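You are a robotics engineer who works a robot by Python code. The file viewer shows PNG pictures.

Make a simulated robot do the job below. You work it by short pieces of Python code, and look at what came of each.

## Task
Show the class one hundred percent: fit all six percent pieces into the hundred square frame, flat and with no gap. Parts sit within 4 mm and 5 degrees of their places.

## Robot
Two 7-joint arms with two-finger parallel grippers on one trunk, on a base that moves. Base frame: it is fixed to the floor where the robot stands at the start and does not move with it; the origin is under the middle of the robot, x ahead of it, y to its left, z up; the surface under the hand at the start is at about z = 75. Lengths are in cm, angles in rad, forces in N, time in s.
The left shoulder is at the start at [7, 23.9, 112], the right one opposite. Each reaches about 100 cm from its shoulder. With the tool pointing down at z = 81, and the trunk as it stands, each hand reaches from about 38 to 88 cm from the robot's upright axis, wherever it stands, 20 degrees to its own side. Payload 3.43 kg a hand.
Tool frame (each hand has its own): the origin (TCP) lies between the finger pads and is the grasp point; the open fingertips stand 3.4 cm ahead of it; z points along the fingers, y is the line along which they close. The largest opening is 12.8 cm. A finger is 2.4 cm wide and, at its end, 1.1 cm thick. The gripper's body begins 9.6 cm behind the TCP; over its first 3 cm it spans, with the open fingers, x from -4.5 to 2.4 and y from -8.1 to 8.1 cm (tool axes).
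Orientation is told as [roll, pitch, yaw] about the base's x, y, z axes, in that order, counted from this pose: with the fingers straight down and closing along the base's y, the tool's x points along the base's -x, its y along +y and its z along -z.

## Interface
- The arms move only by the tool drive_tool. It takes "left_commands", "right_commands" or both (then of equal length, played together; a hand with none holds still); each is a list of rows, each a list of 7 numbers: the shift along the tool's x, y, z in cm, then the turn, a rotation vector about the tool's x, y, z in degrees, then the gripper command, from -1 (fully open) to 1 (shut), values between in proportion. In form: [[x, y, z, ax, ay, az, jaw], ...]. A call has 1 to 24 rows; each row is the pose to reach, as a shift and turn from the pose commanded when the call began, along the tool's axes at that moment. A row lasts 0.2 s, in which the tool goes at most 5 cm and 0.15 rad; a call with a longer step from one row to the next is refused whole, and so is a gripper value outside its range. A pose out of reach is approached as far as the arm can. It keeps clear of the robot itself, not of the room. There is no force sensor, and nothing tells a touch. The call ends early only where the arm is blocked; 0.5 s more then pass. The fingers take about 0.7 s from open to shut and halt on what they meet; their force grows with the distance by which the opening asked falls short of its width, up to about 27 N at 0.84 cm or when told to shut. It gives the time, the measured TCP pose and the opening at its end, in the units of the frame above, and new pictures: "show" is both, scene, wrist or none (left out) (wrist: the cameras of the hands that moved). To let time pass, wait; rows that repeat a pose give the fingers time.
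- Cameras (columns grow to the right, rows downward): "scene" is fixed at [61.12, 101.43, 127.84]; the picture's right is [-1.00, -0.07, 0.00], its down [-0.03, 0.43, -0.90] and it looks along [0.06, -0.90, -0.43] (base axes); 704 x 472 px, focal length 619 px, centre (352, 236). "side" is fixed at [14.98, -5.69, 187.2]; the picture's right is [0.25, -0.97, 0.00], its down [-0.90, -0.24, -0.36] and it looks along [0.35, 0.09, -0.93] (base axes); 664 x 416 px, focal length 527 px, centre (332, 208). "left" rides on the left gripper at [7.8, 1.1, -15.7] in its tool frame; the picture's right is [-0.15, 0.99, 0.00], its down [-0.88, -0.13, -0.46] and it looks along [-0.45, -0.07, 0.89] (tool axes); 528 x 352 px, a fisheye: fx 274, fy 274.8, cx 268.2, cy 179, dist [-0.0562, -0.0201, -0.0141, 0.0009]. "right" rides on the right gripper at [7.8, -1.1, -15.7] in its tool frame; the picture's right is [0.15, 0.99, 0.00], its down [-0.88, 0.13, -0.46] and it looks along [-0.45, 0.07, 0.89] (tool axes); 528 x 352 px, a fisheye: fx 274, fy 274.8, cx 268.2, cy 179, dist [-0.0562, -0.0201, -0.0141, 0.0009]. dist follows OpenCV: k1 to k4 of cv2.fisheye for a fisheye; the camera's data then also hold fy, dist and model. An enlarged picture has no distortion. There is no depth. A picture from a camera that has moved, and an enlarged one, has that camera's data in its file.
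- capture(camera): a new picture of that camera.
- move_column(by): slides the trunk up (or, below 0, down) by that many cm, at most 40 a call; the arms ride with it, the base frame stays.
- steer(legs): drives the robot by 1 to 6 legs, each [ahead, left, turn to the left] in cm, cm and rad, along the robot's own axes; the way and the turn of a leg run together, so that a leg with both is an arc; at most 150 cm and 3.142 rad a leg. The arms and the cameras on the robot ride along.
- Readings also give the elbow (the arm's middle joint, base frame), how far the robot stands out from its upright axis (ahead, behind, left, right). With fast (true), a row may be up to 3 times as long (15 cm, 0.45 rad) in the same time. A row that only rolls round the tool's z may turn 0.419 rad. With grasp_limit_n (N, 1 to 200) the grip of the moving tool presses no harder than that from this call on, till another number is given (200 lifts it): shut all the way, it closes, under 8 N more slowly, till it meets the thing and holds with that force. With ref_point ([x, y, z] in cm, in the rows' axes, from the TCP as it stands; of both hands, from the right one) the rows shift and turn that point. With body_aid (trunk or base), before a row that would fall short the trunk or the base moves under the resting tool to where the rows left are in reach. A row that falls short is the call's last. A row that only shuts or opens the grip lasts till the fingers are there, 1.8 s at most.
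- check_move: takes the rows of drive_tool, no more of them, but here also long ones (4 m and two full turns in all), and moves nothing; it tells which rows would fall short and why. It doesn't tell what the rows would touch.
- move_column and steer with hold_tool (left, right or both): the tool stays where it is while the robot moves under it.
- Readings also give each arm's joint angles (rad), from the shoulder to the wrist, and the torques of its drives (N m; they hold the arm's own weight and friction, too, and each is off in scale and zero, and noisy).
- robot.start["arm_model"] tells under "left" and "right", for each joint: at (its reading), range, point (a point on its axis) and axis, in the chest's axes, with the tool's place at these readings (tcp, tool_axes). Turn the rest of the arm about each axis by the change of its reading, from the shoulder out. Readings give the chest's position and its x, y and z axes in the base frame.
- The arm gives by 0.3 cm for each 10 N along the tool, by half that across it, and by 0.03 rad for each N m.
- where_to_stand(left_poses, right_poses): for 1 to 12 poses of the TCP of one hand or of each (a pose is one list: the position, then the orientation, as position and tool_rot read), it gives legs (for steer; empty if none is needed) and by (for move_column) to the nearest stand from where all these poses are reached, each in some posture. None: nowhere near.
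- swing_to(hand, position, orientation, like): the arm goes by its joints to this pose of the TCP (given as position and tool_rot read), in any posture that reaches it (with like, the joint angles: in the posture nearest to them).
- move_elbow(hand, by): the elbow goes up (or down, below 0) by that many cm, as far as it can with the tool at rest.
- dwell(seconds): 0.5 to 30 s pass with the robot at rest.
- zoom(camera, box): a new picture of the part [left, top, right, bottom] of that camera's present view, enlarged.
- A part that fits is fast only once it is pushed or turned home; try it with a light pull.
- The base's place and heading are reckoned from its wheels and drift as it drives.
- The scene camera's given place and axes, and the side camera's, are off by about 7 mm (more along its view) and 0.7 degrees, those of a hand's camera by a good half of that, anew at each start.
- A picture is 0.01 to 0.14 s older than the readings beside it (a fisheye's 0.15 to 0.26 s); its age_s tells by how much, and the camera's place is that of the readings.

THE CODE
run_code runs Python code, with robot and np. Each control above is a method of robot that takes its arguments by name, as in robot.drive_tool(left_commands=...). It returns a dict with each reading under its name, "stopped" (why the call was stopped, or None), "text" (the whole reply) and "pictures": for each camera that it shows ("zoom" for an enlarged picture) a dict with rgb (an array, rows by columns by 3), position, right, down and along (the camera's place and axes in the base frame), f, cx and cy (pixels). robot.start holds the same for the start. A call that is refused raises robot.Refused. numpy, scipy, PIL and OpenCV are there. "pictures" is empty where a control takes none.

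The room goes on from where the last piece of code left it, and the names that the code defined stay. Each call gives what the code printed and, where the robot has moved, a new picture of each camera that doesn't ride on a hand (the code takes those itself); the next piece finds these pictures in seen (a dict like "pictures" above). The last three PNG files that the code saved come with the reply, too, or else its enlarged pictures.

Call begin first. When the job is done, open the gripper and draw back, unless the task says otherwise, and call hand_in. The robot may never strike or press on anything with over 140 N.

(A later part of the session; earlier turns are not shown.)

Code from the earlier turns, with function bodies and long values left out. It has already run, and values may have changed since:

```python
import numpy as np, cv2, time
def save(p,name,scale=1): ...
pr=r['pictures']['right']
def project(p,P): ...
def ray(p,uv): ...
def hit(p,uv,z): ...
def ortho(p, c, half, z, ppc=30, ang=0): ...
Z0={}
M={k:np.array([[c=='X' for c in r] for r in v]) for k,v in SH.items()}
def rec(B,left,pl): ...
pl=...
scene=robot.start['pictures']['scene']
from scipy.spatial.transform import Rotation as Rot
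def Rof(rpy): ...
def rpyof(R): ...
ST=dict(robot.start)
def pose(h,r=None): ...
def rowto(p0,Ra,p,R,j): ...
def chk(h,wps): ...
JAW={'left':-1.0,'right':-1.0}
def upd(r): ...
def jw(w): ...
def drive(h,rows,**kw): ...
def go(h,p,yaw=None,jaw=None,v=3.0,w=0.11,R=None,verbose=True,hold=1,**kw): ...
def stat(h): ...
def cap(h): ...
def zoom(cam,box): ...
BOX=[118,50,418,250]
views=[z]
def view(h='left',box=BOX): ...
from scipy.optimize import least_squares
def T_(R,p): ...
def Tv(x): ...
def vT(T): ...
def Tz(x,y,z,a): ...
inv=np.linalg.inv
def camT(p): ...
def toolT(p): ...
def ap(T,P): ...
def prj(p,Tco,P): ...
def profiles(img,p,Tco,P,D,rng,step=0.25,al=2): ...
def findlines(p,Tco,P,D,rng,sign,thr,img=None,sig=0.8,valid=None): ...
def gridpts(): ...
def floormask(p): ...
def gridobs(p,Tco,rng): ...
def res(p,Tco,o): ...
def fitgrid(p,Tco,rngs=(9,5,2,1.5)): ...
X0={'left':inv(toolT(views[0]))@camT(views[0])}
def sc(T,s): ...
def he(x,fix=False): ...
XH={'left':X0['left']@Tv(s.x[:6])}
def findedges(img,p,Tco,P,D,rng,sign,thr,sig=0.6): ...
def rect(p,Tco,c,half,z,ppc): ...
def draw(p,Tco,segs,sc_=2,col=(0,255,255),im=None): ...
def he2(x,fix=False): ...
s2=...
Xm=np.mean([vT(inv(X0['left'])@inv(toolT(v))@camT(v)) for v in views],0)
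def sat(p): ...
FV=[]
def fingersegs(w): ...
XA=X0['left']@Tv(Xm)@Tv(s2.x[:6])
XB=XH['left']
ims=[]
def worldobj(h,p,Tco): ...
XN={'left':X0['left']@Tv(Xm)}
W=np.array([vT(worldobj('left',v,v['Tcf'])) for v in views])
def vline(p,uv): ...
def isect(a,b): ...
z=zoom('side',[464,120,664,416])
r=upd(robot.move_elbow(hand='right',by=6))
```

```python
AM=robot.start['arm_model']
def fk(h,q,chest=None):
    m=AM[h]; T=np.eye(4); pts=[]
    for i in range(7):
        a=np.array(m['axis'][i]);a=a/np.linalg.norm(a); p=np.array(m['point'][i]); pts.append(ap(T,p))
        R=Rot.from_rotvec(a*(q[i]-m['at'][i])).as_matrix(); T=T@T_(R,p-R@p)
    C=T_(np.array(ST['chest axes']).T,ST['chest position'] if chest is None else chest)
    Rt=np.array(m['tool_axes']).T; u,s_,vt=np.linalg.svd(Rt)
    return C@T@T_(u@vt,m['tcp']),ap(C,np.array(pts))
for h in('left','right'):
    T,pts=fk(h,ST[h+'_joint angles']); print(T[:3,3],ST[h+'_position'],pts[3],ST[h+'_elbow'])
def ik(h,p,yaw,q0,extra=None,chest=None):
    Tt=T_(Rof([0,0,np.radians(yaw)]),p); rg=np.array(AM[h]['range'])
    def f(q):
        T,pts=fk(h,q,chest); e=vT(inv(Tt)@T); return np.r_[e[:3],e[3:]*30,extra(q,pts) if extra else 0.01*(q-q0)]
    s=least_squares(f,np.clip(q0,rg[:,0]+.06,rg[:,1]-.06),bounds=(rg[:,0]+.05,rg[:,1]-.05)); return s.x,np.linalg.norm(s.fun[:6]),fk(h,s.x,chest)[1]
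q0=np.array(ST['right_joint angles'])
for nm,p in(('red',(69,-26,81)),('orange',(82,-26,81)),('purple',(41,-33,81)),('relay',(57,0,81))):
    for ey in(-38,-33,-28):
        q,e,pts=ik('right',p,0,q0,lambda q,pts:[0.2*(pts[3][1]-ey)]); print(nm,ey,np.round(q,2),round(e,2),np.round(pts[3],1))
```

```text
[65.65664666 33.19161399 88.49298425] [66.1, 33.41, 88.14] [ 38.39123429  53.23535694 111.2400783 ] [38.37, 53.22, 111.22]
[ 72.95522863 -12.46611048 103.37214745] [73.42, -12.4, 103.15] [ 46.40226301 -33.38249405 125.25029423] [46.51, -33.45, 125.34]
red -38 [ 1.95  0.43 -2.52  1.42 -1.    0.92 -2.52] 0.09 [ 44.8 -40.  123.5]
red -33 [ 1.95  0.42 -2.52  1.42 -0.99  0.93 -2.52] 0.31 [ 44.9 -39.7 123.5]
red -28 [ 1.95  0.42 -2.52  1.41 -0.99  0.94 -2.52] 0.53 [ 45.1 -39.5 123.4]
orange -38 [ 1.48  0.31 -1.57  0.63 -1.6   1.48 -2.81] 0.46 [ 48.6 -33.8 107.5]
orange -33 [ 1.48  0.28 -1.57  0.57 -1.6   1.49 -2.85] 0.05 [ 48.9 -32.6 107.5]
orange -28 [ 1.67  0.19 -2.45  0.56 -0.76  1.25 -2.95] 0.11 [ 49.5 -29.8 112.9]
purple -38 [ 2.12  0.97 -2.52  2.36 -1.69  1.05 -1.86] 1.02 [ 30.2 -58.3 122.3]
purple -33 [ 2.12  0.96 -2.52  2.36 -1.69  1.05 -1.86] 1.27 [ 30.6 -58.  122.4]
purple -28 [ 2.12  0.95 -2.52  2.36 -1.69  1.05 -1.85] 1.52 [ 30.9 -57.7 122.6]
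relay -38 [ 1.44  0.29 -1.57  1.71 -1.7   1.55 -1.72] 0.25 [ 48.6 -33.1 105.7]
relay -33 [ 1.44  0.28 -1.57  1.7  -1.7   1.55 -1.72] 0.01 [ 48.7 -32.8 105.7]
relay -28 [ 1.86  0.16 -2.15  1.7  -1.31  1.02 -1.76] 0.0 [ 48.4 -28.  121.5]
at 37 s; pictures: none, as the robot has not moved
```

```python
qd=np.array([0.6,0.15,-0.2,1.3,-2.7,1.5,-2.8])
for dz in(0,15,25,32):
    ch=np.array(ST['chest position'])+[0,0,dz]
    for nm,p in(('red',(69,-26,81)),('orange',(82,-26,81)),('purple',(41,-33,81)),('relay',(57,0,81))):
      for yaw in(0,):
        for qq in (q0,qd,np.array([0.6,0.15,-0.2,1.3,0.2,-1.5,0])):
            q,e,pts=ik('right',p,yaw,qq,lambda q,pts:[0.05*(pts[3][1]+30)],ch); print(dz,nm,np.round(q,2),round(e,2),np.round(pts[3],1))
```

```text
0 red [ 1.95  0.43 -2.52  1.43 -1.    0.92 -2.52] 0.03 [ 44.8 -40.1 123.5]
0 red [ 1.04  0.5  -0.78  1.43 -2.14  1.96 -2.52] 0.03 [ 41.6 -42.4  93.6]
0 red [ 1.04  0.5  -0.78  1.43  1.   -1.96  0.62] 0.03 [ 41.6 -42.4  93.6]
0 orange [ 1.67  0.19 -2.43  0.56 -0.78  1.25 -2.95] 0.0 [ 49.5 -30.  112.9]
0 orange [ 1.3   0.2  -0.73  0.56 -2.38  1.71 -2.95] 0.0 [ 48.5 -30.1 102.1]
0 orange [ 1.3   0.19 -0.71  0.56  0.74 -1.72  0.18] 0.0 [ 48.5 -30.  102. ]
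0 purple [ 2.13  1.02 -2.52  2.37 -1.7   1.06 -1.89] 0.09 [ 28.8 -59.4 121.6]
0 purple [ 0.61  1.01 -0.59  2.37 -1.83  1.96 -2.07] 0.04 [ 23.2 -59.2  92.7]
0 purple [ 0.61  1.01 -0.59  2.37  1.31 -1.96  1.07] 0.04 [ 23.2 -59.2  92.7]
0 relay [ 1.77  0.21 -2.02  1.7  -1.42  1.15 -1.73] 0.0 [ 48.9 -30.  118. ]
0 relay [ 1.12  0.21 -1.12  1.7  -2.    1.94 -1.84] 0.0 [ 45.8 -30.   93.7]
0 relay [ 1.12  0.21 -1.12  1.7   1.14 -1.94  1.31] 0.0 [ 45.8 -30.   93.7]
15 red [ 1.68  0.38 -2.52  1.27 -1.08  0.77 -2.51] 0.02 [ 47.5 -38.1 127.7]
15 red [ 0.71  0.19 -0.26  1.27 -2.81  1.92 -2.95] 0.0 [ 36.7 -31.3  96. ]
15 red [ 0.7   0.16 -0.2   1.27  0.26 -1.93  0.15] 0.0 [ 36.6 -30.   95.6]
15 orange [ 1.3   0.18 -1.63  0.35 -1.57  1.26 -2.95] 1.3 [ 48.1 -28.4 114.4]
15 orange [ 1.3   0.18 -1.63  0.35 -1.57  1.26 -2.95] 1.3 [ 48.1 -28.4 114.4]
15 orange [ 1.24  0.09 -0.93  0.18  0.91 -1.33  0.06] 1.04 [ 48.2 -25.2 114.1]
15 purple [ 1.72  0.92 -2.52  2.2  -2.06  0.87 -1.72] 0.08 [ 34.4 -56.9 127.5]
15 purple [ 0.14  0.72 -0.33  2.2  -2.34  1.96 -2.46] 0.07 [ 14.6 -51.4  93.9]
15 purple [ 0.14  0.72 -0.33  2.2   0.8  -1.96  0.68] 0.07 [ 14.6 -51.4  93.9]
15 relay [ 1.4   0.21 -1.92  1.55 -1.74  1.18 -1.74] 0.0 [ 48.7 -30.  117.8]
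15 relay [ 0.93  0.21 -1.22  1.55 -2.21  1.72 -1.96] 0.0 [ 41.7 -30.  101.5]
15 relay [ 0.93  0.21 -1.22  1.55  0.93 -1.72  1.18] 0.0 [ 41.7 -30.  101.5]
25 red [ 1.47  0.31 -2.52  1.05 -1.04  0.7  -2.6 ] 0.02 [ 47.8 -35.3 129.2]
25 red [ 0.67  0.2  -0.34  1.05 -2.78  1.65 -2.95] 0.0 [ 35.6 -31.2 104.9]
25 red [ 0.66  0.16 -0.27  1.05  0.29 -1.67  0.15] 0.0 [ 35.4 -30.  104.5]
25 orange [ 1.18  0.15 -1.66  0.3  -1.57  1.08 -2.95] 3.93 [ 46.4 -27.3 119.4]
25 orange [ 1.18  0.15 -1.66  0.3  -1.57  1.08 -2.95] 3.93 [ 46.4 -27.3 119.4]
25 orange [ 1.09  0.05 -0.37  0.17  0.37 -1.18  0.01] 3.76 [ 46.4 -25.  119.1]
25 purple [ 1.49  0.82 -2.52  2.01 -2.22  0.74 -1.63] 0.07 [ 37.3 -53.9 130.9]
25 purple [-0.03  0.34 -0.04  2.01 -2.78  1.93 -2.95] 0.03 [  8.8 -38.   95.5]
25 purple [-0.04  0.27  0.02  2.01  0.29 -1.96  0.1 ] 0.06 [  8.7 -35.4  94.7]
25 relay [ 1.01  0.21 -1.57  1.36 -2.09  1.36 -1.93] 0.0 [ 43.  -29.5 113.4]
25 relay [ 1.01  0.21 -1.57  1.36 -2.09  1.36 -1.93] 0.0 [ 43.  -29.5 113.4]
25 relay [ 1.01  0.21 -1.57  1.36  1.05 -1.36  1.22] 0.0 [ 43.  -29.5 113.4]
32 red [ 1.3   0.24 -2.52  0.8  -0.93  0.69 -2.75] 0.01 [ 46.8 -32.3 129.3]
32 red [ 0.7   0.2  -0.47  0.8  -2.7   1.42 -2.95] 0.0 [ 36.5 -30.8 112.7]
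32 red [ 0.69  0.17 -0.4   0.8   0.38 -1.43  0.16] 0.0 [ 36.3 -30.  112.3]
32 orange [ 1.09  0.14 -1.68  0.27 -1.57  0.96 -2.95] 6.39 [ 44.9 -26.5 123. ]
32 orange [ 1.09  0.14 -1.68  0.27 -1.57  0.96 -2.95] 6.39 [ 44.9 -26.5 123. ]
32 orange [ 1.01  0.05 -0.33  0.17  0.33 -1.06  0.01] 6.28 [ 44.8 -25.  122.8]
32 purple [ 1.34  0.73 -2.52  1.83 -2.29  0.64 -1.57] 0.06 [ 38.6 -51.2 132.9]
32 purple [-0.06  0.35 -0.11  1.84 -2.8   1.72 -2.95] 0.03 [  7.6 -38.2 102.6]
32 purple [-0.06  0.13  0.11  1.84  0.14 -1.79 -0.08] 0.0 [  7.6 -30.  100.6]
32 relay [ 0.92  0.15 -1.57  1.17 -2.15  1.25 -2.02] 0.01 [ 40.9 -27.1 117. ]
32 relay [ 0.92  0.15 -1.57  1.17 -2.15  1.25 -2.02] 0.01 [ 40.9 -27.1 117. ]
32 relay [ 0.92  0.15 -1.57  1.17  0.99 -1.25  1.12] 0.01 [ 40.9 -27.1 117. ]
at 37 s; pictures: none, as the robot has not moved
```

```python
def tri(*obs):
    A=np.zeros((3,3));b=np.zeros(3)
    for p,uv in obs:
        d=ray(p,uv); Mx=np.eye(3)-np.outer(d,d); A+=Mx;b+=Mx@p['position']
    X=np.linalg.solve(A,b); return X,[round(float(np.linalg.norm(np.cross(X-p['position'],ray(p,uv)))),2) for p,uv in obs]
print('board corner',tri((pr,[57/2,280/2]),(z,[958/1.6,82/1.6])))
print('cabinet',hit(pl,[958/2,300/2],0),hit(pl,[975/2,100/2],0))
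def rgo(p,yaw,step=5,lim=45.0,**kw):
    p=np.array(p,float)
    for i in range(30):
        p0,Ra=pose('right'); y0=np.degrees(ST['right_tool_rot'][2]); d=np.linalg.norm(p-p0); f=min(1,step/max(d,1e-6),25/max(abs(yaw-y0),1e-6))
        r=go('right',p0+f*(p-p0),y0+f*(yaw-y0),verbose=False,**kw)
        print(np.round(ST['right_position'],1),'elb',ST['right_elbow'],'out',ST['stands out'][3],'q',np.round(ST['right_joint angles'],2))
        if r['stopped'] or ST['stands out'][3]>lim: print('halt'); return False
        if f==1: return True
rgo((79,-15,93),0,jaw=jw(6))
rgo((80,-24,87),0)
p=cap('right'); save(p,'r.png',2); vr=view('right'); save(vr,'z.png',2)
```

```text
board corner (array([ 76.98055143, -49.24048554,  92.41706923]), [0.72, 0.72])
Traceback (most recent call last):
  File "code16", line 8, in <module>
    print('cabinet',hit(pl,[958/2,300/2],0),hit(pl,[975/2,100/2],0))
                    ~~~^^^^^^^^^^^^^^^^^^^^
  File "code2", line 25, in hit
    d=ray(p,uv); t=(z-p['position'][2])/d[...,2]
  File "code2", line 13, in ray
    a=(uv[...,0]-p['cx'])/p['f']; b=(uv[...,1]-p['cy'])/p.get('fy',p['f'])
                 ~^^^^^^
KeyError: 'cx'
at 37 s; pictures: none, as the robot has not moved
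```

```python
pl0=robot.start['pictures']['left']
print('cabinet',hit(pl0,[958/2,300/2],0),hit(pl0,[975/2,100/2],0))
def rgo(p,yaw,step=4,lim=43.5,**kw):
    p=np.array(p,float)
    for i in range(30):
        p0,Ra=pose('right'); y0=np.degrees(ST['right_tool_rot'][2]); d=np.linalg.norm(p-p0); f=min(1,step/max(d,1e-6),25/max(abs(yaw-y0),1e-6))
        r=go('right',p0+f*(p-p0),y0+f*(yaw-y0),verbose=False,**kw)
        print(np.round(ST['right_position'],1),'elb',ST['right_elbow'],'out',ST['stands out'][3],'q',np.round(ST['right_joint angles'],2))
        if r['stopped'] or ST['stands out'][3]>lim: print('halt'); return False
        if f==1: return True
if rgo((79,-13,93),0,jaw=jw(6)): rgo((81,-24,87),0)
p=cap('right'); save(p,'r.png',2); vr=view('right'); save(vr,'z.png',2)
```

```text
cabinet [ 98.94339738 155.74661159   0.        ] [ 29.77830617 168.40818013   0.        ]
[ 75.2 -12.7  99.6] elb [47.3, -32.48, 122.97] out 41.0 q [ 1.88  0.28 -1.86  1.04 -1.22  1.55 -2.42]
[ 77.2 -12.8  96.2] elb [48.19, -31.39, 120.88] out 39.7 q [ 1.83  0.24 -1.89  0.96 -1.22  1.51 -2.48]
[ 79.1 -13.   92.8] elb [48.83, -29.0, 118.28] out 37.6 q [ 1.76  0.2  -1.89  0.82 -1.23  1.5  -2.56]
[ 79.8 -16.6  91. ] elb [48.92, -31.67, 117.26] out 39.7 q [ 1.74  0.25 -1.9   0.84 -1.26  1.47 -2.59]
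[ 80.2 -20.   89.3] elb [48.62, -33.4, 116.22] out 41.4 q [ 1.72  0.29 -1.9   0.82 -1.28  1.46 -2.65]
[ 80.8 -23.4  87.4] elb [48.65, -34.79, 114.7] out 42.7 q [ 1.68  0.32 -1.9   0.78 -1.28  1.44 -2.71]
[ 81.  -24.1  87.1] elb [48.22, -34.68, 114.58] out 42.6 q [ 1.68  0.32 -1.9   0.77 -1.29  1.44 -2.73]
at 46 s; pictures: scene, side, r.png, z.png
```

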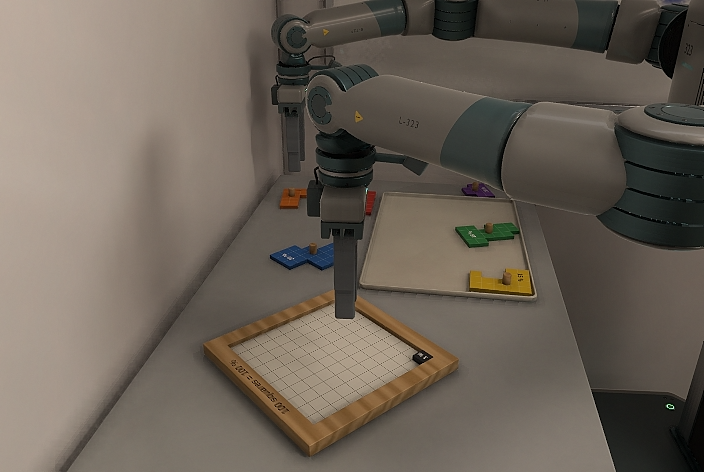

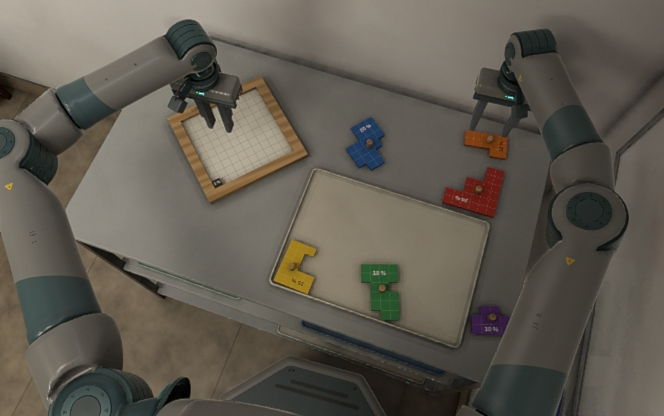

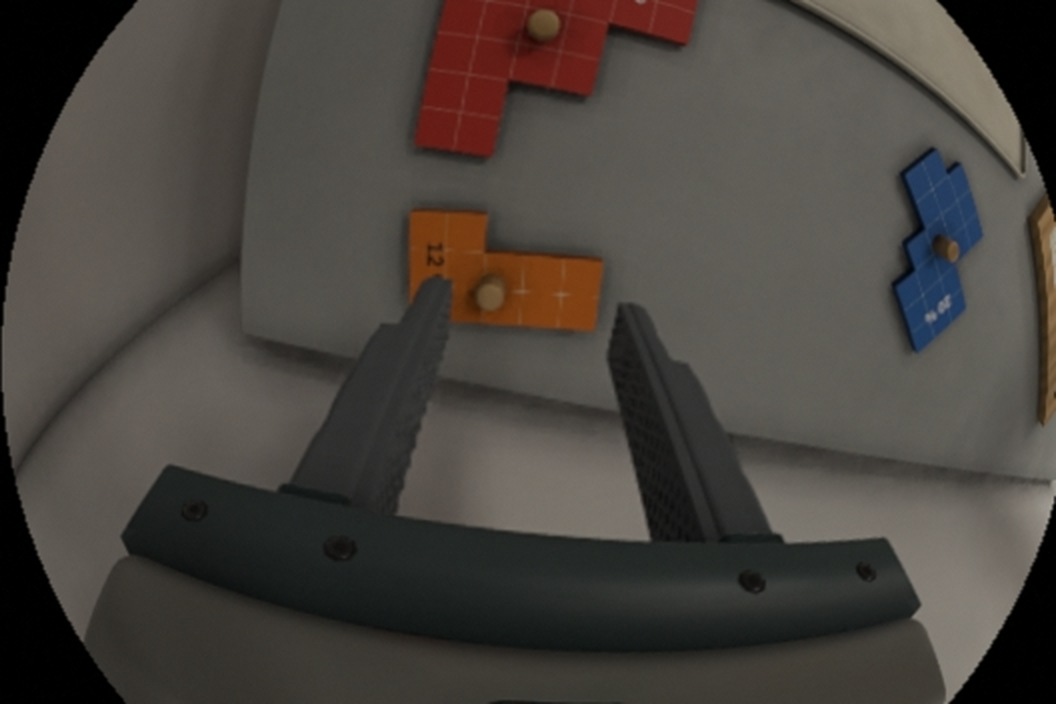

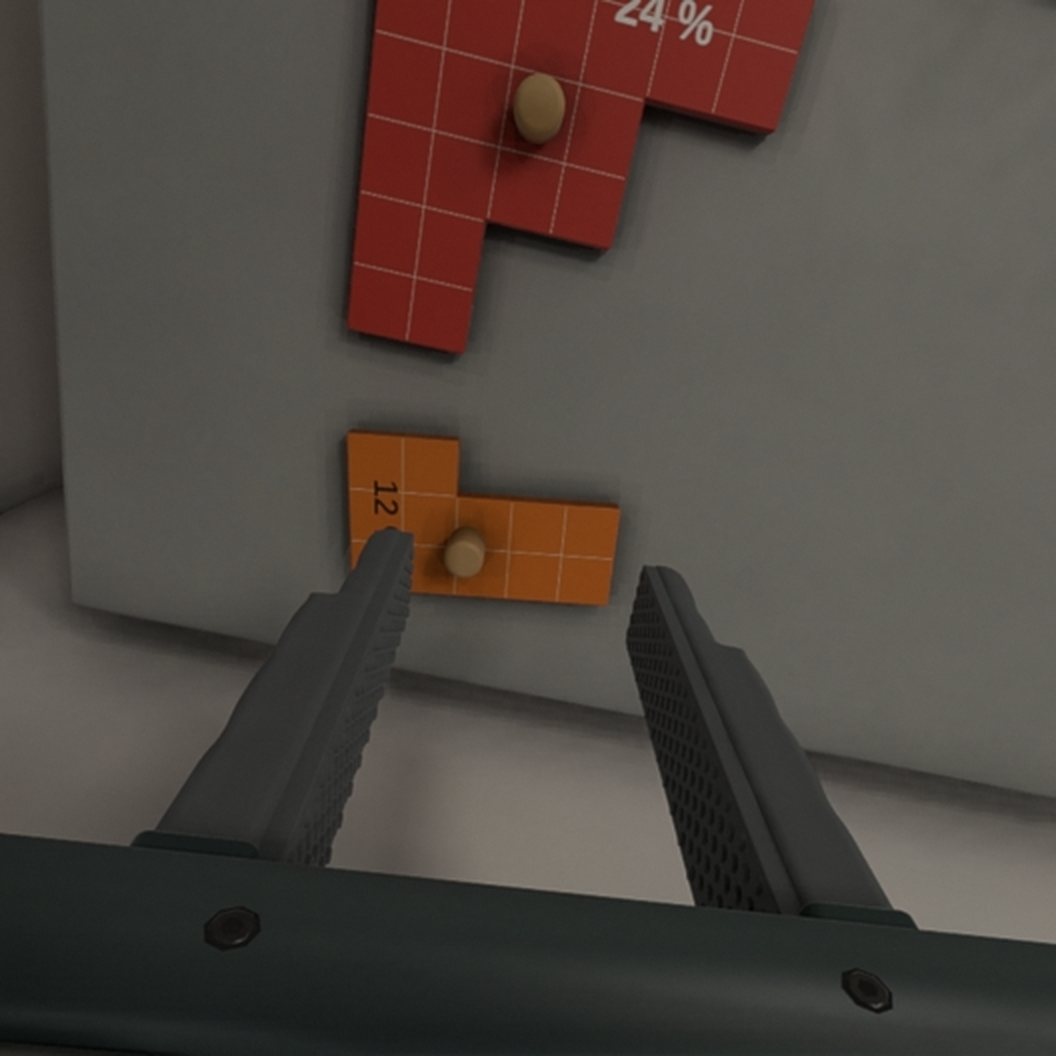

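```python
CEN={k:(np.argwhere(m).mean(0)+0.5) for k,m in M.items()}   # row,col
def rc2xy(k,r,c): return np.array([(c-CEN[k][1])*2,-(r-CEN[k][0])*2,0.])
def model(k):
    m=np.pad(M[k],1); L=[];E=[]
    for r in range(m.shape[0]-1):
        for c in range(m.shape[1]-1):
            a,b=m[r,c],m[r,c+1]   # vertical line at col c, row r-1..r
            if a or b:
                s=(rc2xy(k,r-1,c),rc2xy(k,r,c))
                (L.append(s) if a and b else E.append(s+(np.array([1. if a else -1,0,0]),)))
            a,b=m[r,c],m[r+1,c]
            if a or b:
                s=(rc2xy(k,r,c-1),rc2xy(k,r,c))
                (L.append(s) if a and b else E.append(s+(np.array([0,-1. if a else 1,0]),)))
    return L,E
MOD={k:model(k) for k in M}
def samp(segs,ts=(0.25,0.375,0.5,0.625,0.75)):
    P=np.array([s[0]+t*(s[1]-s[0]) for s in segs for t in ts]); D=np.array([(s[1]-s[0])/2 for s in segs for t in ts])
    N=np.array([s[2] for s in segs for t in ts]) if len(segs[0])>2 else None
    return P,D,N
HUE={'red':0,'orange':13,'yellow':24,'green':66,'blue':107,'purple':137}
def cmask(p,k,blur=1.0):
    hsv=cv2.cvtColor(cv2.GaussianBlur(p['rgb'],(0,0),blur),cv2.COLOR_RGB2HSV).astype(int)
    dh=np.abs((hsv[...,0]-HUE[k]+90)%180-90)
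    return (dh<=(6 if k in('red','orange','yellow') else 14))&(hsv[...,1]>(170 if k in('orange','yellow') else 110))&(hsv[...,2]>35)
def lineimg(p,k):
    a=p['rgb'].astype(float); return a.mean(2) if k not in('yellow','orange') else (a[...,1]+a[...,2])/2
def pieceobs(p,k,Tco,rng):
    P,D,_=samp(MOD[k][0]); ok,q,n=findlines(p,Tco,P,D,rng,1,2.5,img=lineimg(p,k),valid=cmask(p,k)); return P[ok],q[ok],n[ok]
def fitpiece(p,k,Tco,rngs=(8,4,2,1.5),flat=None,wf=1.0):
    # flat: up vector in camera axes used as a prior on tilt
    for rng in rngs:
        o=pieceobs(p,k,Tco,rng); T0=Tco
        def f(x):
            T=T0@Tv(x); r=res(p,T,o)
            if flat is not None: r=np.r_[r,np.repeat((T[:3,:2].T@flat)*wf*3,20)]
            if rng>3: r=np.r_[r,np.repeat(x[2:5]*[0.5,5,5],20)]
            return r
        s=least_squares(f,np.zeros(6),loss='cauchy',f_scale=max(0.25,rng/6)); Tco=T0@Tv(s.x)
    return Tco,o,np.median(np.abs(s.fun[:len(o[0])]))
def coarse(p,k,Twc,guess,z,span=3,da=12):
    # match silhouette mask in the plane z
    ppc=10; half=12; G=Tz(guess[0],guess[1],z,0)
    mk=rect({**p,'rgb':cmask(p,k).astype(np.uint8)*255},inv(Twc)@G,(0,0),half,0,ppc).astype(np.float32)/255
    best=None; n=int(2*(half-span)*ppc); u=(np.arange(n)+0.5)/ppc-(half-span); U,V=np.meshgrid(u,-u)
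    for a in np.arange(guess[2]-da,guess[2]+da+.1,1.5):
        ca,sa=np.cos(np.radians(a)),np.sin(np.radians(a)); x=ca*U+sa*V; y=-sa*U+ca*V
        c=np.floor(x/2+CEN[k][1]).astype(int); r=np.floor(-y/2+CEN[k][0]).astype(int); h,w=M[k].shape
        t=((c>=0)&(c<w)&(r>=0)&(r<h))&M[k][np.clip(r,0,h-1),np.clip(c,0,w-1)]
        sc_=cv2.matchTemplate(mk,(t*2.-1).astype(np.float32),cv2.TM_CCORR); _,mx,_,loc=cv2.minMaxLoc(sc_)
        if best is None or mx>best[0]: best=(mx,loc[0]/ppc-span,-(loc[1]/ppc-span),a)
    return Tz(guess[0]+best[1],guess[1]+best[2],z,best[3])
def eul(T): return np.r_[np.round(T[:3,3],3),np.round(Rot.from_matrix(T[:3,:3]).as_euler('xyz',degrees=True),2)]
np.set_printoptions(suppress=True,linewidth=160)
XN['right']=inv(toolT(vr))@camT(vr)
xs=[inv(toolT(vr))@camT(vr),inv(T_(*pose('right',robot.start)[::-1]))@camT(robot.start['pictures']['right'])]
print([np.round(x[:3,3],2) for x in xs]); XN['right']=xs[0]@Tv(0.5*vT(inv(xs[0])@xs[1])); XN['right'][:3,3]=XN['left'][:3,3]*[1,-1,1]
XH['right']=XN['right'].copy()
G={'orange':(82,-26,4-90),'red':(69.3,-25.8,-3-90),'yellow':(42,9,-7-90),'green':(41.6,-9.8,14-90),'purple':(41,-33,13-90),'blue':(75,1,47-90)}
ims=[]
for k in('orange','red'):
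    Twc=toolT(vr)@XH['right']; T=coarse(vr,k,Twc,G[k],76.2); T,o,e=fitpiece(vr,k,inv(Twc)@T); print(k,eul(Twc@T),len(o[0]),e)
    ims.append(rect(vr,T,(0,0),8,0,40))
save(np.hstack(ims),'a.png')
save(draw(vr,inv(XH['right']),fingersegs(ST['right_width']),3)[680:1220,400:1200],'b.png')
```

```text
[array([  7.76,  -1.29, -15.66]), array([  7.88,  -1.14, -15.64])]
orange [ 82.741 -26.185  76.1    -0.65   -0.5   -85.97 ] 58 0.059703128581510626
numpy/_core/fromnumeric.py:3860: RuntimeWarning: Mean of empty slice.
  return _methods._mean(a, axis=axis, dtype=dtype,
numpy/_core/_methods.py:144: RuntimeWarning: invalid value encountered in scalar divide
  ret = ret.dtype.type(ret / rcount)
red [ 46.291 -24.737  76.13    0.23   -0.04  -93.23 ] 0 nan
at 46 s; pictures: a.png, b.png
```

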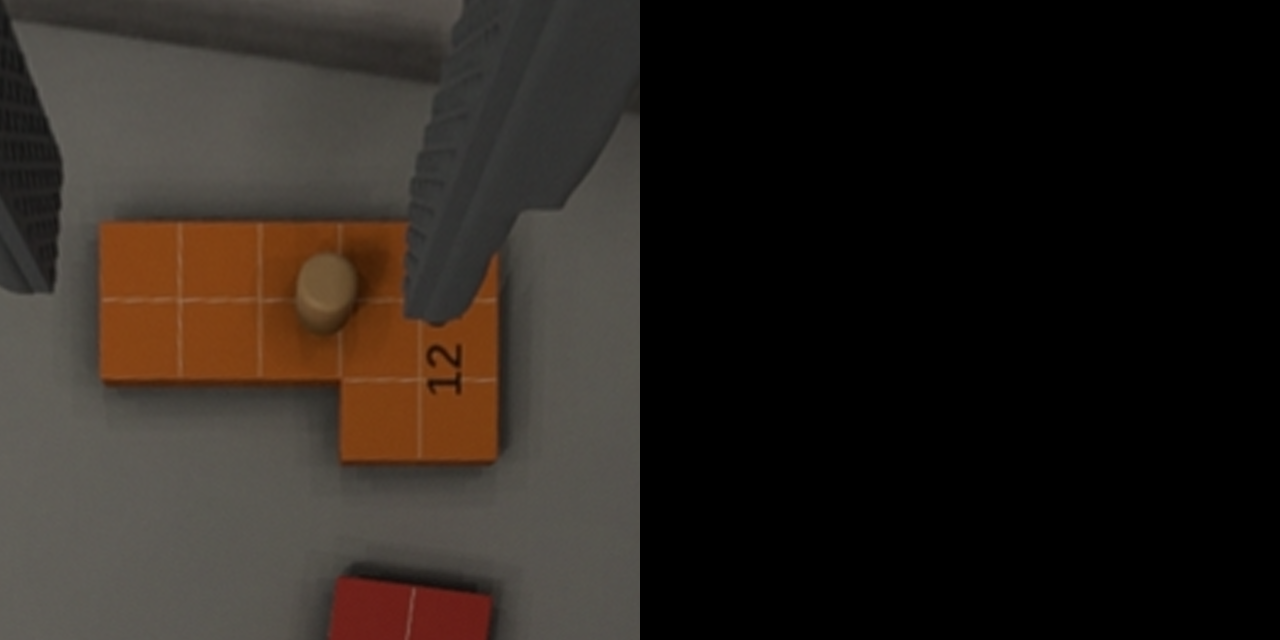

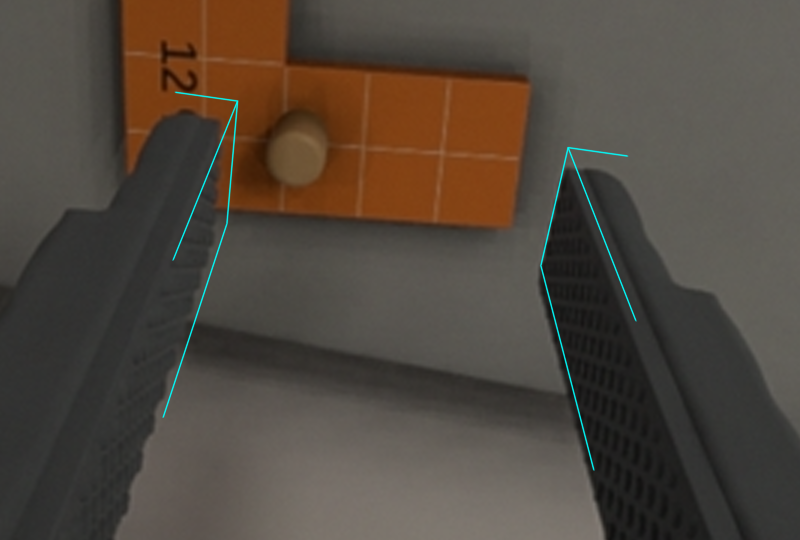

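```python
vr['w']=ST['right_width']
JAW['right']=-1; drive('right',[[0,0,0,0,0,0,-1]]*3); vr2=view('right'); vr2['w']=ST['right_width']
def fingerfit(vs,X,Xn):
    for rng in(9,5,3,2):
        obs=[]
        for v in vs:
            P=[];D=[]
            for sg in(-1,1):
                y=sg*v['w']/2
                for t in np.linspace(-0.9,0.9,10): P.append((t,y,3.4));D.append((1,0,0))
                for t in np.linspace(-3,3,14): P.append((-1.2,y,t));D.append((0,0,1))
                for t in np.linspace(0.3,0.7,8): P.append((1.2,y+sg*t,3.4));D.append((0,1,0))
            P=np.array(P,float);D=np.array(D,float)
            ok,q,n=findedges(v['rgb'][...,0].astype(float),v,inv(X),P,D,rng,0,4); obs.append((v,(P[ok],q[ok],n[ok])))
        def f(x):
            X2=X@Tv(x); e=vT(inv(Xn)@X2)
            return np.r_[np.concatenate([res(v,inv(X2),o) for v,o in obs]),np.repeat(e[:3]/0.4*0.3,10),np.repeat(e[3:]/0.007*0.3,10)]
        s=least_squares(f,np.zeros(6),loss='soft_l1',f_scale=0.7); X=X@Tv(s.x)
    return X
XLf=fingerfit(FV,XH['left'],XN['left']); XRf=fingerfit([vr,vr2],XN['right'],XN['right'])
tip=np.array([0,0,3.4])
print('left: tip by finger fit, in calibrated tool frame',ap(XH['left']@inv(XLf),tip),XLf[:3,3])
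print('right: in nominal',ap(XN['right']@inv(XRf),tip),XRf[:3,3])
XH['right']=XRf
save(np.vstack([draw(v,inv(XRf),fingersegs(v['w']),3)[680:1120,200:1400] for v in(vr,vr2)]),'b.png')
for v in (vr,vr2):
    k='orange';Twc=toolT(v)@XH['right']; T=coarse(v,k,Twc,G[k],76.2); T,o,e=fitpiece(v,k,inv(Twc)@T,flat=Twc[2,:3],wf=10); print(k,eul(worldobj('right',v,T)),len(o[0]),e)
```

```text
left: tip by finger fit, in calibrated tool frame [0.13321178 0.03986433 3.20270268] [  7.23774927   1.29532772 -14.89120376]
right: in nominal [-0.11018818 -0.13720382  2.74260535] [  7.66455752  -1.14160655 -15.00803462]
orange [ 82.519 -26.074  75.432  -0.06   -0.01  -85.77 ] 58 0.06278949216099657
orange [ 82.533 -26.023  75.331  -0.03    0.01  -85.76 ] 68 0.05394132181173558
at 48 s; pictures: scene, side, b.png
```

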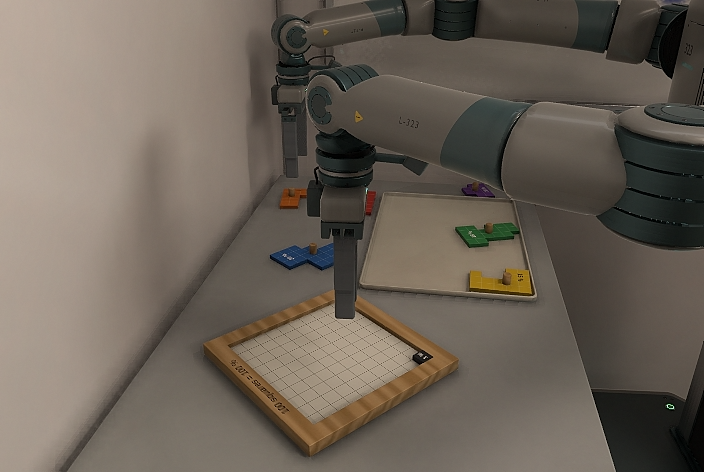

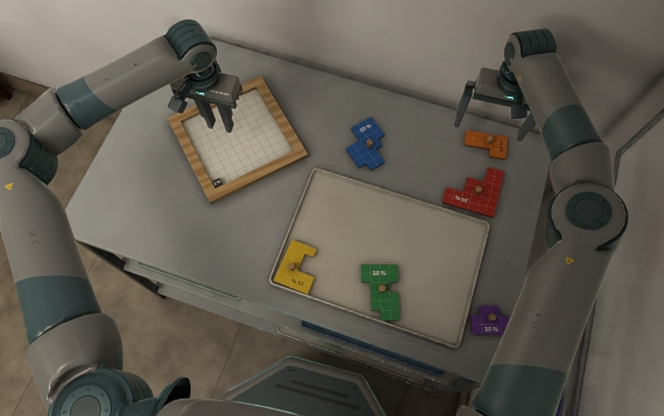

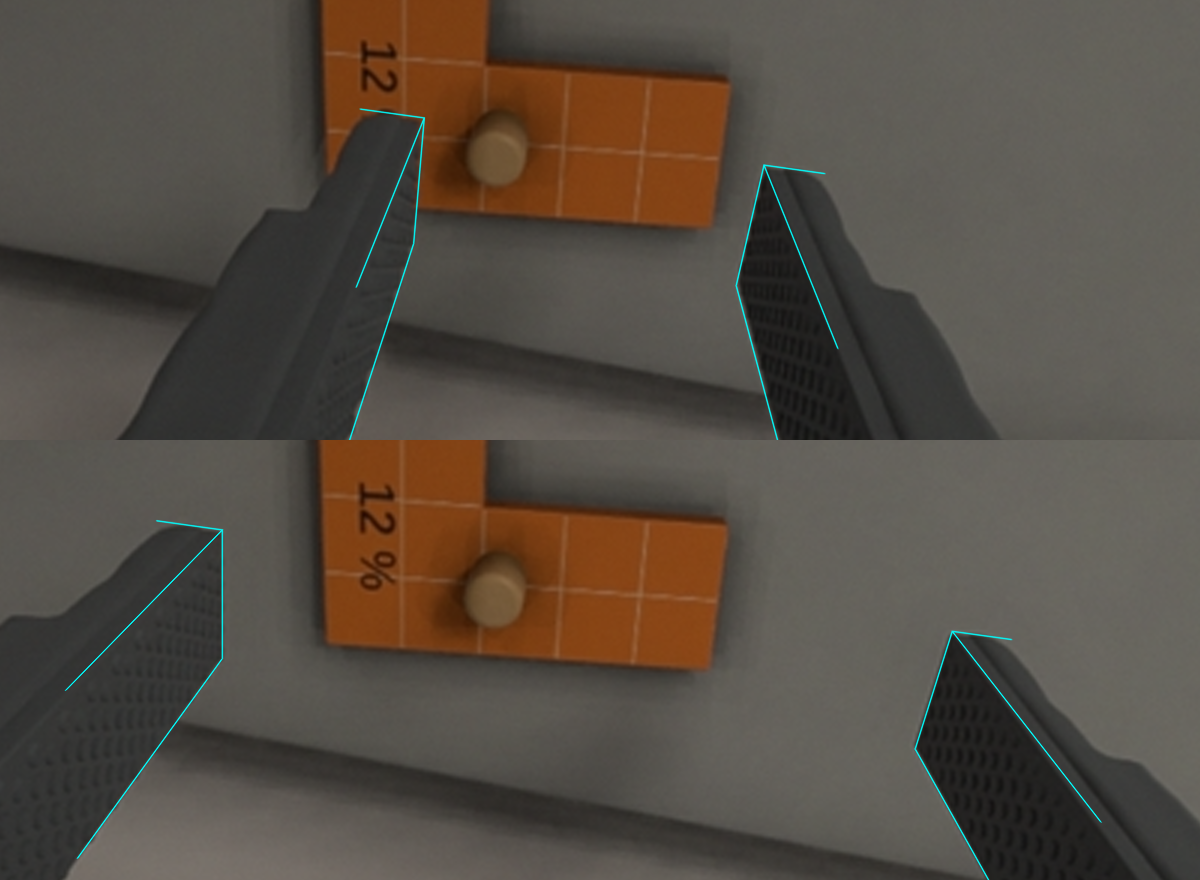

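```python
def cylpts(kx,ky,r,h):
    a=np.linspace(0,2*np.pi,40,endpoint=False); c=np.c_[kx+r*np.cos(a),ky+r*np.sin(a),0*a]
    return np.vstack([c,c+[0,0,h-0.1],np.c_[kx+(r-.1)*np.cos(a),ky+(r-.1)*np.sin(a),0*a+h]])
def knobfit(p,k,Tco):
    a=cv2.GaussianBlur(p['rgb'],(0,0),0.7).astype(float); ch=a/(a.sum(2,keepdims=True)+1)
    P,D,_=samp(MOD[k][0],(0.5,)); q=np.round(prj(p,Tco,P+[0.6,0.6,0])).astype(int).clip(0,min(a.shape[:2])-1); body=np.median(ch[q[:,1],q[:,0]],0)
    q=np.round(prj(p,Tco,np.array([[0,0,1.2]]))).astype(int)[0]; wood=np.median(ch[q[1]-2:q[1]+3,q[0]-2:q[0]+3].reshape(-1,3),0)
    sc_=np.clip(((ch-body)@(wood-body))/((wood-body)@(wood-body)),0,1)-0.5
    def f(x):
        hull=cv2.convexHull((prj(p,Tco,cylpts(x[0],x[1],0.7,2.0))*16).astype(np.int32)); m=np.zeros(a.shape[:2],np.uint8); cv2.fillConvexPoly(m,hull,255,cv2.LINE_AA,4); return -(m*sc_).sum()
    best=min(((f((x,y)),x,y) for x in np.arange(-.8,.81,.1) for y in np.arange(-.8,.81,.1)))
    best=min(((f((x,y)),x,y) for x in best[1]+np.arange(-.1,.11,.025) for y in best[2]+np.arange(-.1,.11,.025)))
    return np.array(best[1:])
KN={};ims=[];PW={}
for k in M:
    p=Z0[k]; Twc=camT(p); T=coarse(p,k,Twc,G[k],76.0); T,o,e=fitpiece(p,k,inv(Twc)@T,flat=Twc[2,:3],wf=30,rngs=(8,4,2,2)); PW[k]=Twc@T
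    KN[k]=knobfit(p,k,T); print(k,eul(Twc@T),len(o[0]),round(e,3),KN[k])
    im=draw(p,T,[s[:2] for s in MOD[k][1]],1); c=cylpts(*KN[k],0.7,2.0); im=draw(p,T,[(c[i],c[i+1]) for i in list(range(39))+list(range(80,119))],1,im=im); ims.append(im[:,110:560])
save(np.vstack([np.hstack(ims[:3]),np.hstack(ims[3:])]),'a.png')
```

```text
orange [ 82.823 -26.457  75.726  -0.01   -0.01  -85.87 ] 69 0.069 [0.05  0.225]
red [ 69.301 -26.214  75.624  -0.     -0.02  -93.43 ] 168 0.02 [-0.3    0.325]
yellow [ 41.733   9.502  75.963  -0.     -0.    -97.22 ] 87 0.014 [0.125 0.375]
green [ 41.935  -9.781  75.973   0.     -0.    -75.64 ] 111 0.11 [-0.175 -0.275]
purple [ 40.854 -33.362  75.568  -0.     -0.01  -77.13 ] 54 0.06 [-0.025  0.8  ]
blue [ 75.353   1.476  75.527  -0.01   -0.01  -43.24 ] 130 0.016 [ 0.15  -0.725]
at 48 s; pictures: a.png
```

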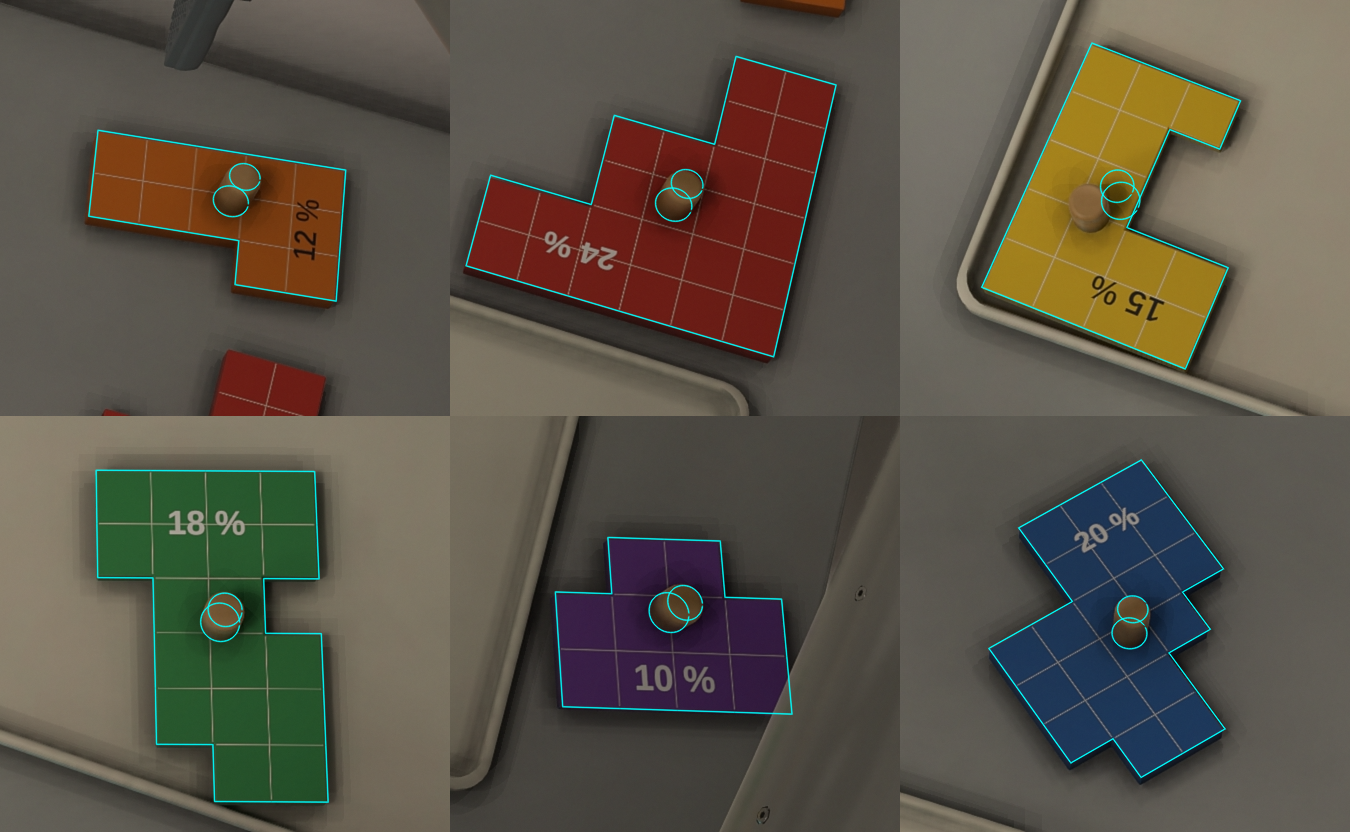

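```python
def knobfit(p,k,Tco,g=(0,0)):
    a=cv2.GaussianBlur(p['rgb'],(0,0),0.7).astype(float); ch=a/(a.sum(2,keepdims=True)+1)
    P,D,_=samp(MOD[k][0],(0.5,)); q=np.round(prj(p,Tco,P+[0.6,0.6,0])).astype(int).clip(0,min(a.shape[:2])-1); body=np.median(ch[q[:,1],q[:,0]],0)
    q=np.round(prj(p,Tco,np.array([[g[0],g[1],1.2]]))).astype(int)[0]; wood=np.median(ch[q[1]-2:q[1]+3,q[0]-2:q[0]+3].reshape(-1,3),0)
    sc_=np.clip(((ch-body)@(wood-body))/((wood-body)@(wood-body)),0,1)-0.5
    def f(x):
        hull=cv2.convexHull((prj(p,Tco,cylpts(x[0],x[1],0.7,2.0))*16).astype(np.int32)); m=np.zeros(a.shape[:2],np.uint8); cv2.fillConvexPoly(m,hull,255,cv2.LINE_AA,4); return -(m*sc_).sum()
    best=min(((f((x,y)),x,y) for x in g[0]+np.arange(-.4,.41,.1) for y in g[1]+np.arange(-.4,.41,.1)))
    best=min(((f((x,y)),x,y) for x in best[1]+np.arange(-.1,.11,.025) for y in best[2]+np.arange(-.1,.11,.025)))
    return np.array(best[1:])
KN['yellow']=knobfit(Z0['yellow'],'yellow',inv(camT(Z0['yellow']))@PW['yellow'],(-0.9,-0.3)); print(KN['yellow'])
def rel(h,d,rot=(0,0,0),jaw=None,v=2.0,hold=1,**kw):
    # shift d (base axes, cm) and turn rot (rotvec in base axes, deg) from the commanded pose
    if jaw is not None: JAW[h]=jaw
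    Ra=pose(h)[1]; d=Ra.T@np.array(d,float); rv=Ra.T@np.array(rot,float)
    n=int(max(1,np.ceil(np.linalg.norm(d)/v),np.ceil(np.linalg.norm(rv)/6)))
    rows=[list(d*(i+1)/n)+list(rv*(i+1)/n)+[JAW[h]] for i in range(n)]; rows+=[rows[-1]]*hold
    return drive(h,rows,**kw)
def yawof(T): return np.degrees(np.arctan2(T[1,0],T[0,0]))
PBOX=[268-90,165-60,268+90,165+60]
def look(h,k,box=BOX,co=True,wf=10):
    v=view(h,box); Twc=toolT(v)@XH[h]; g=PW[k]
    T=coarse(v,k,Twc,(g[0,3],g[1,3],yawof(g)),g[2,3],span=2,da=6) if co else g
    T,o,e=fitpiece(v,k,inv(Twc)@T,flat=Twc[2,:3],wf=wf); v['T']=T
    Tw=worldobj(h,v,T); kt=ap(XH[h]@T,np.r_[KN[k],0]); v['kt']=kt
    print(k,'world',eul(Tw),'n',len(o[0]),'err',round(e,3),'knob base in tool',np.round(kt,2))
    if len(o[0])>25 and e<0.25: PW[k]=Tw
    else: print('POOR FIT')
    return v
def overlay(v,k,s=2):
    im=draw(v,v['T'],[q[:2] for q in MOD[k][1]],s); c=cylpts(*KN[k],0.7,2.0)
    return draw(v,v['T'],[(c[i],c[i+1]) for i in range(80,119)],s,im=im)
PW['orange']=Tz(82.53,-26.05,75.5,-85.8)
kw_=ap(PW['orange'],np.r_[KN['orange'],0]); print(kw_)
rgo((kw_[0],kw_[1],83.0),0,jaw=jw(4.0))
v=look('right','orange'); save(overlay(v,'orange'),'a.png')
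```

```text
[-0.65  -0.525]
[ 82.75805767 -26.08338713  75.5       ]
[ 82.5 -25.7  83.6] elb [49.03, -32.72, 111.41] out 40.6 q [ 1.61  0.28 -1.89  0.61 -1.3   1.41 -2.84]
[ 83.  -26.   82.9] elb [49.14, -31.91, 110.92] out 39.4 q [ 1.59  0.26 -1.89  0.55 -1.29  1.42 -2.88]
orange world [ 82.531 -25.99   75.334  -0.04    0.12  -85.81 ] n 55 err 0.066 knob base in tool [ 0.13 -0.01  7.62]
at 51 s; pictures: scene, side, a.png
```

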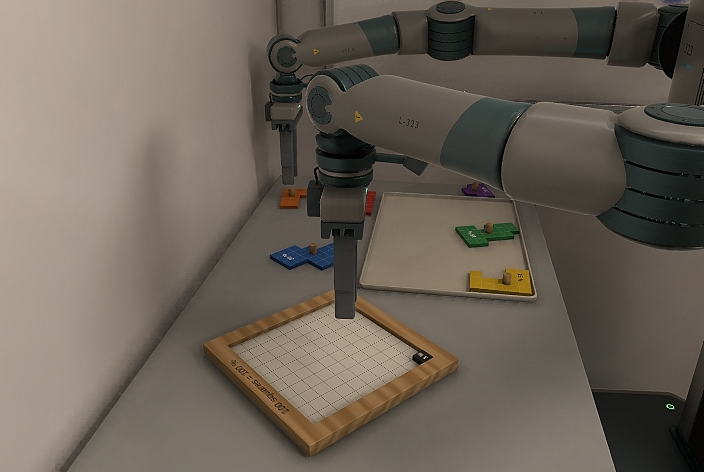

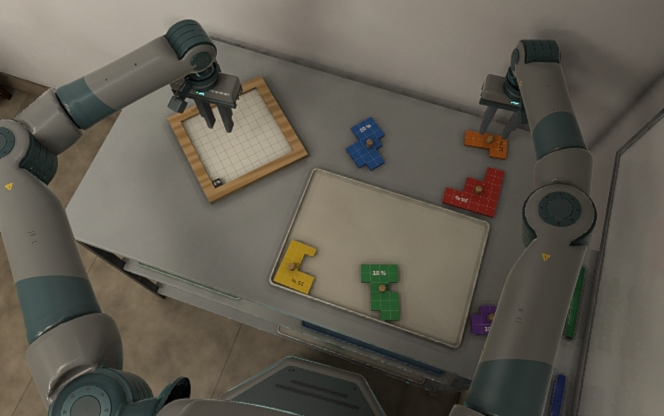

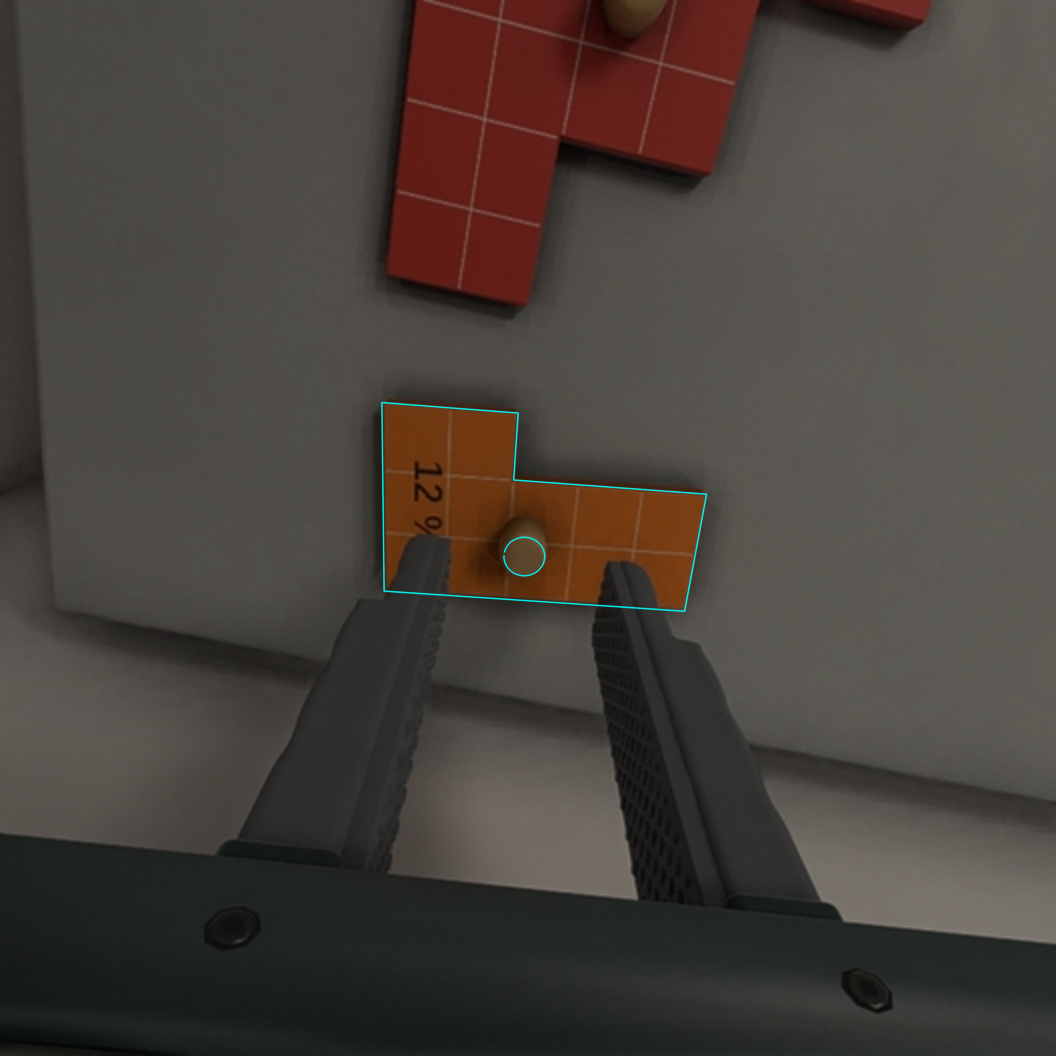

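```python
def toknob(h,v,zt=4.0):
    e=v['kt']-[0,0,zt]; return rel(h,pose(h)[1]@e,v=1.5)
toknob('right',v,4.2); stat('right')
v=look('right','orange',co=False); save(overlay(v,'orange'),'a.png')
def scz(P,hw=45):
    u=project(scene,np.array(P,float)); return zoom('scene',[u[0]-hw,u[1]-hw*.67,u[0]+hw,u[1]+hw*.67])
save(scz(kw_+[0,0,2],40),'b.png',1.5)
```

```text
right t 52.3 [82.76, -26.04, 79.73] [ 0.11 -0.06  0.06] w 4.02 elb [49.23, -31.77, 109.1] q [1.543, 0.248, -1.885, 0.524, -1.3, 1.382, -2.889] out [87.5, 29.9, 60.8, 39.0]
orange world [ 82.546 -26.038  75.476  -0.05    0.12  -85.81 ] n 45 err 0.081 knob base in tool [-0.03 -0.06  4.29]
at 53 s; pictures: scene, side, a.png, b.png
```

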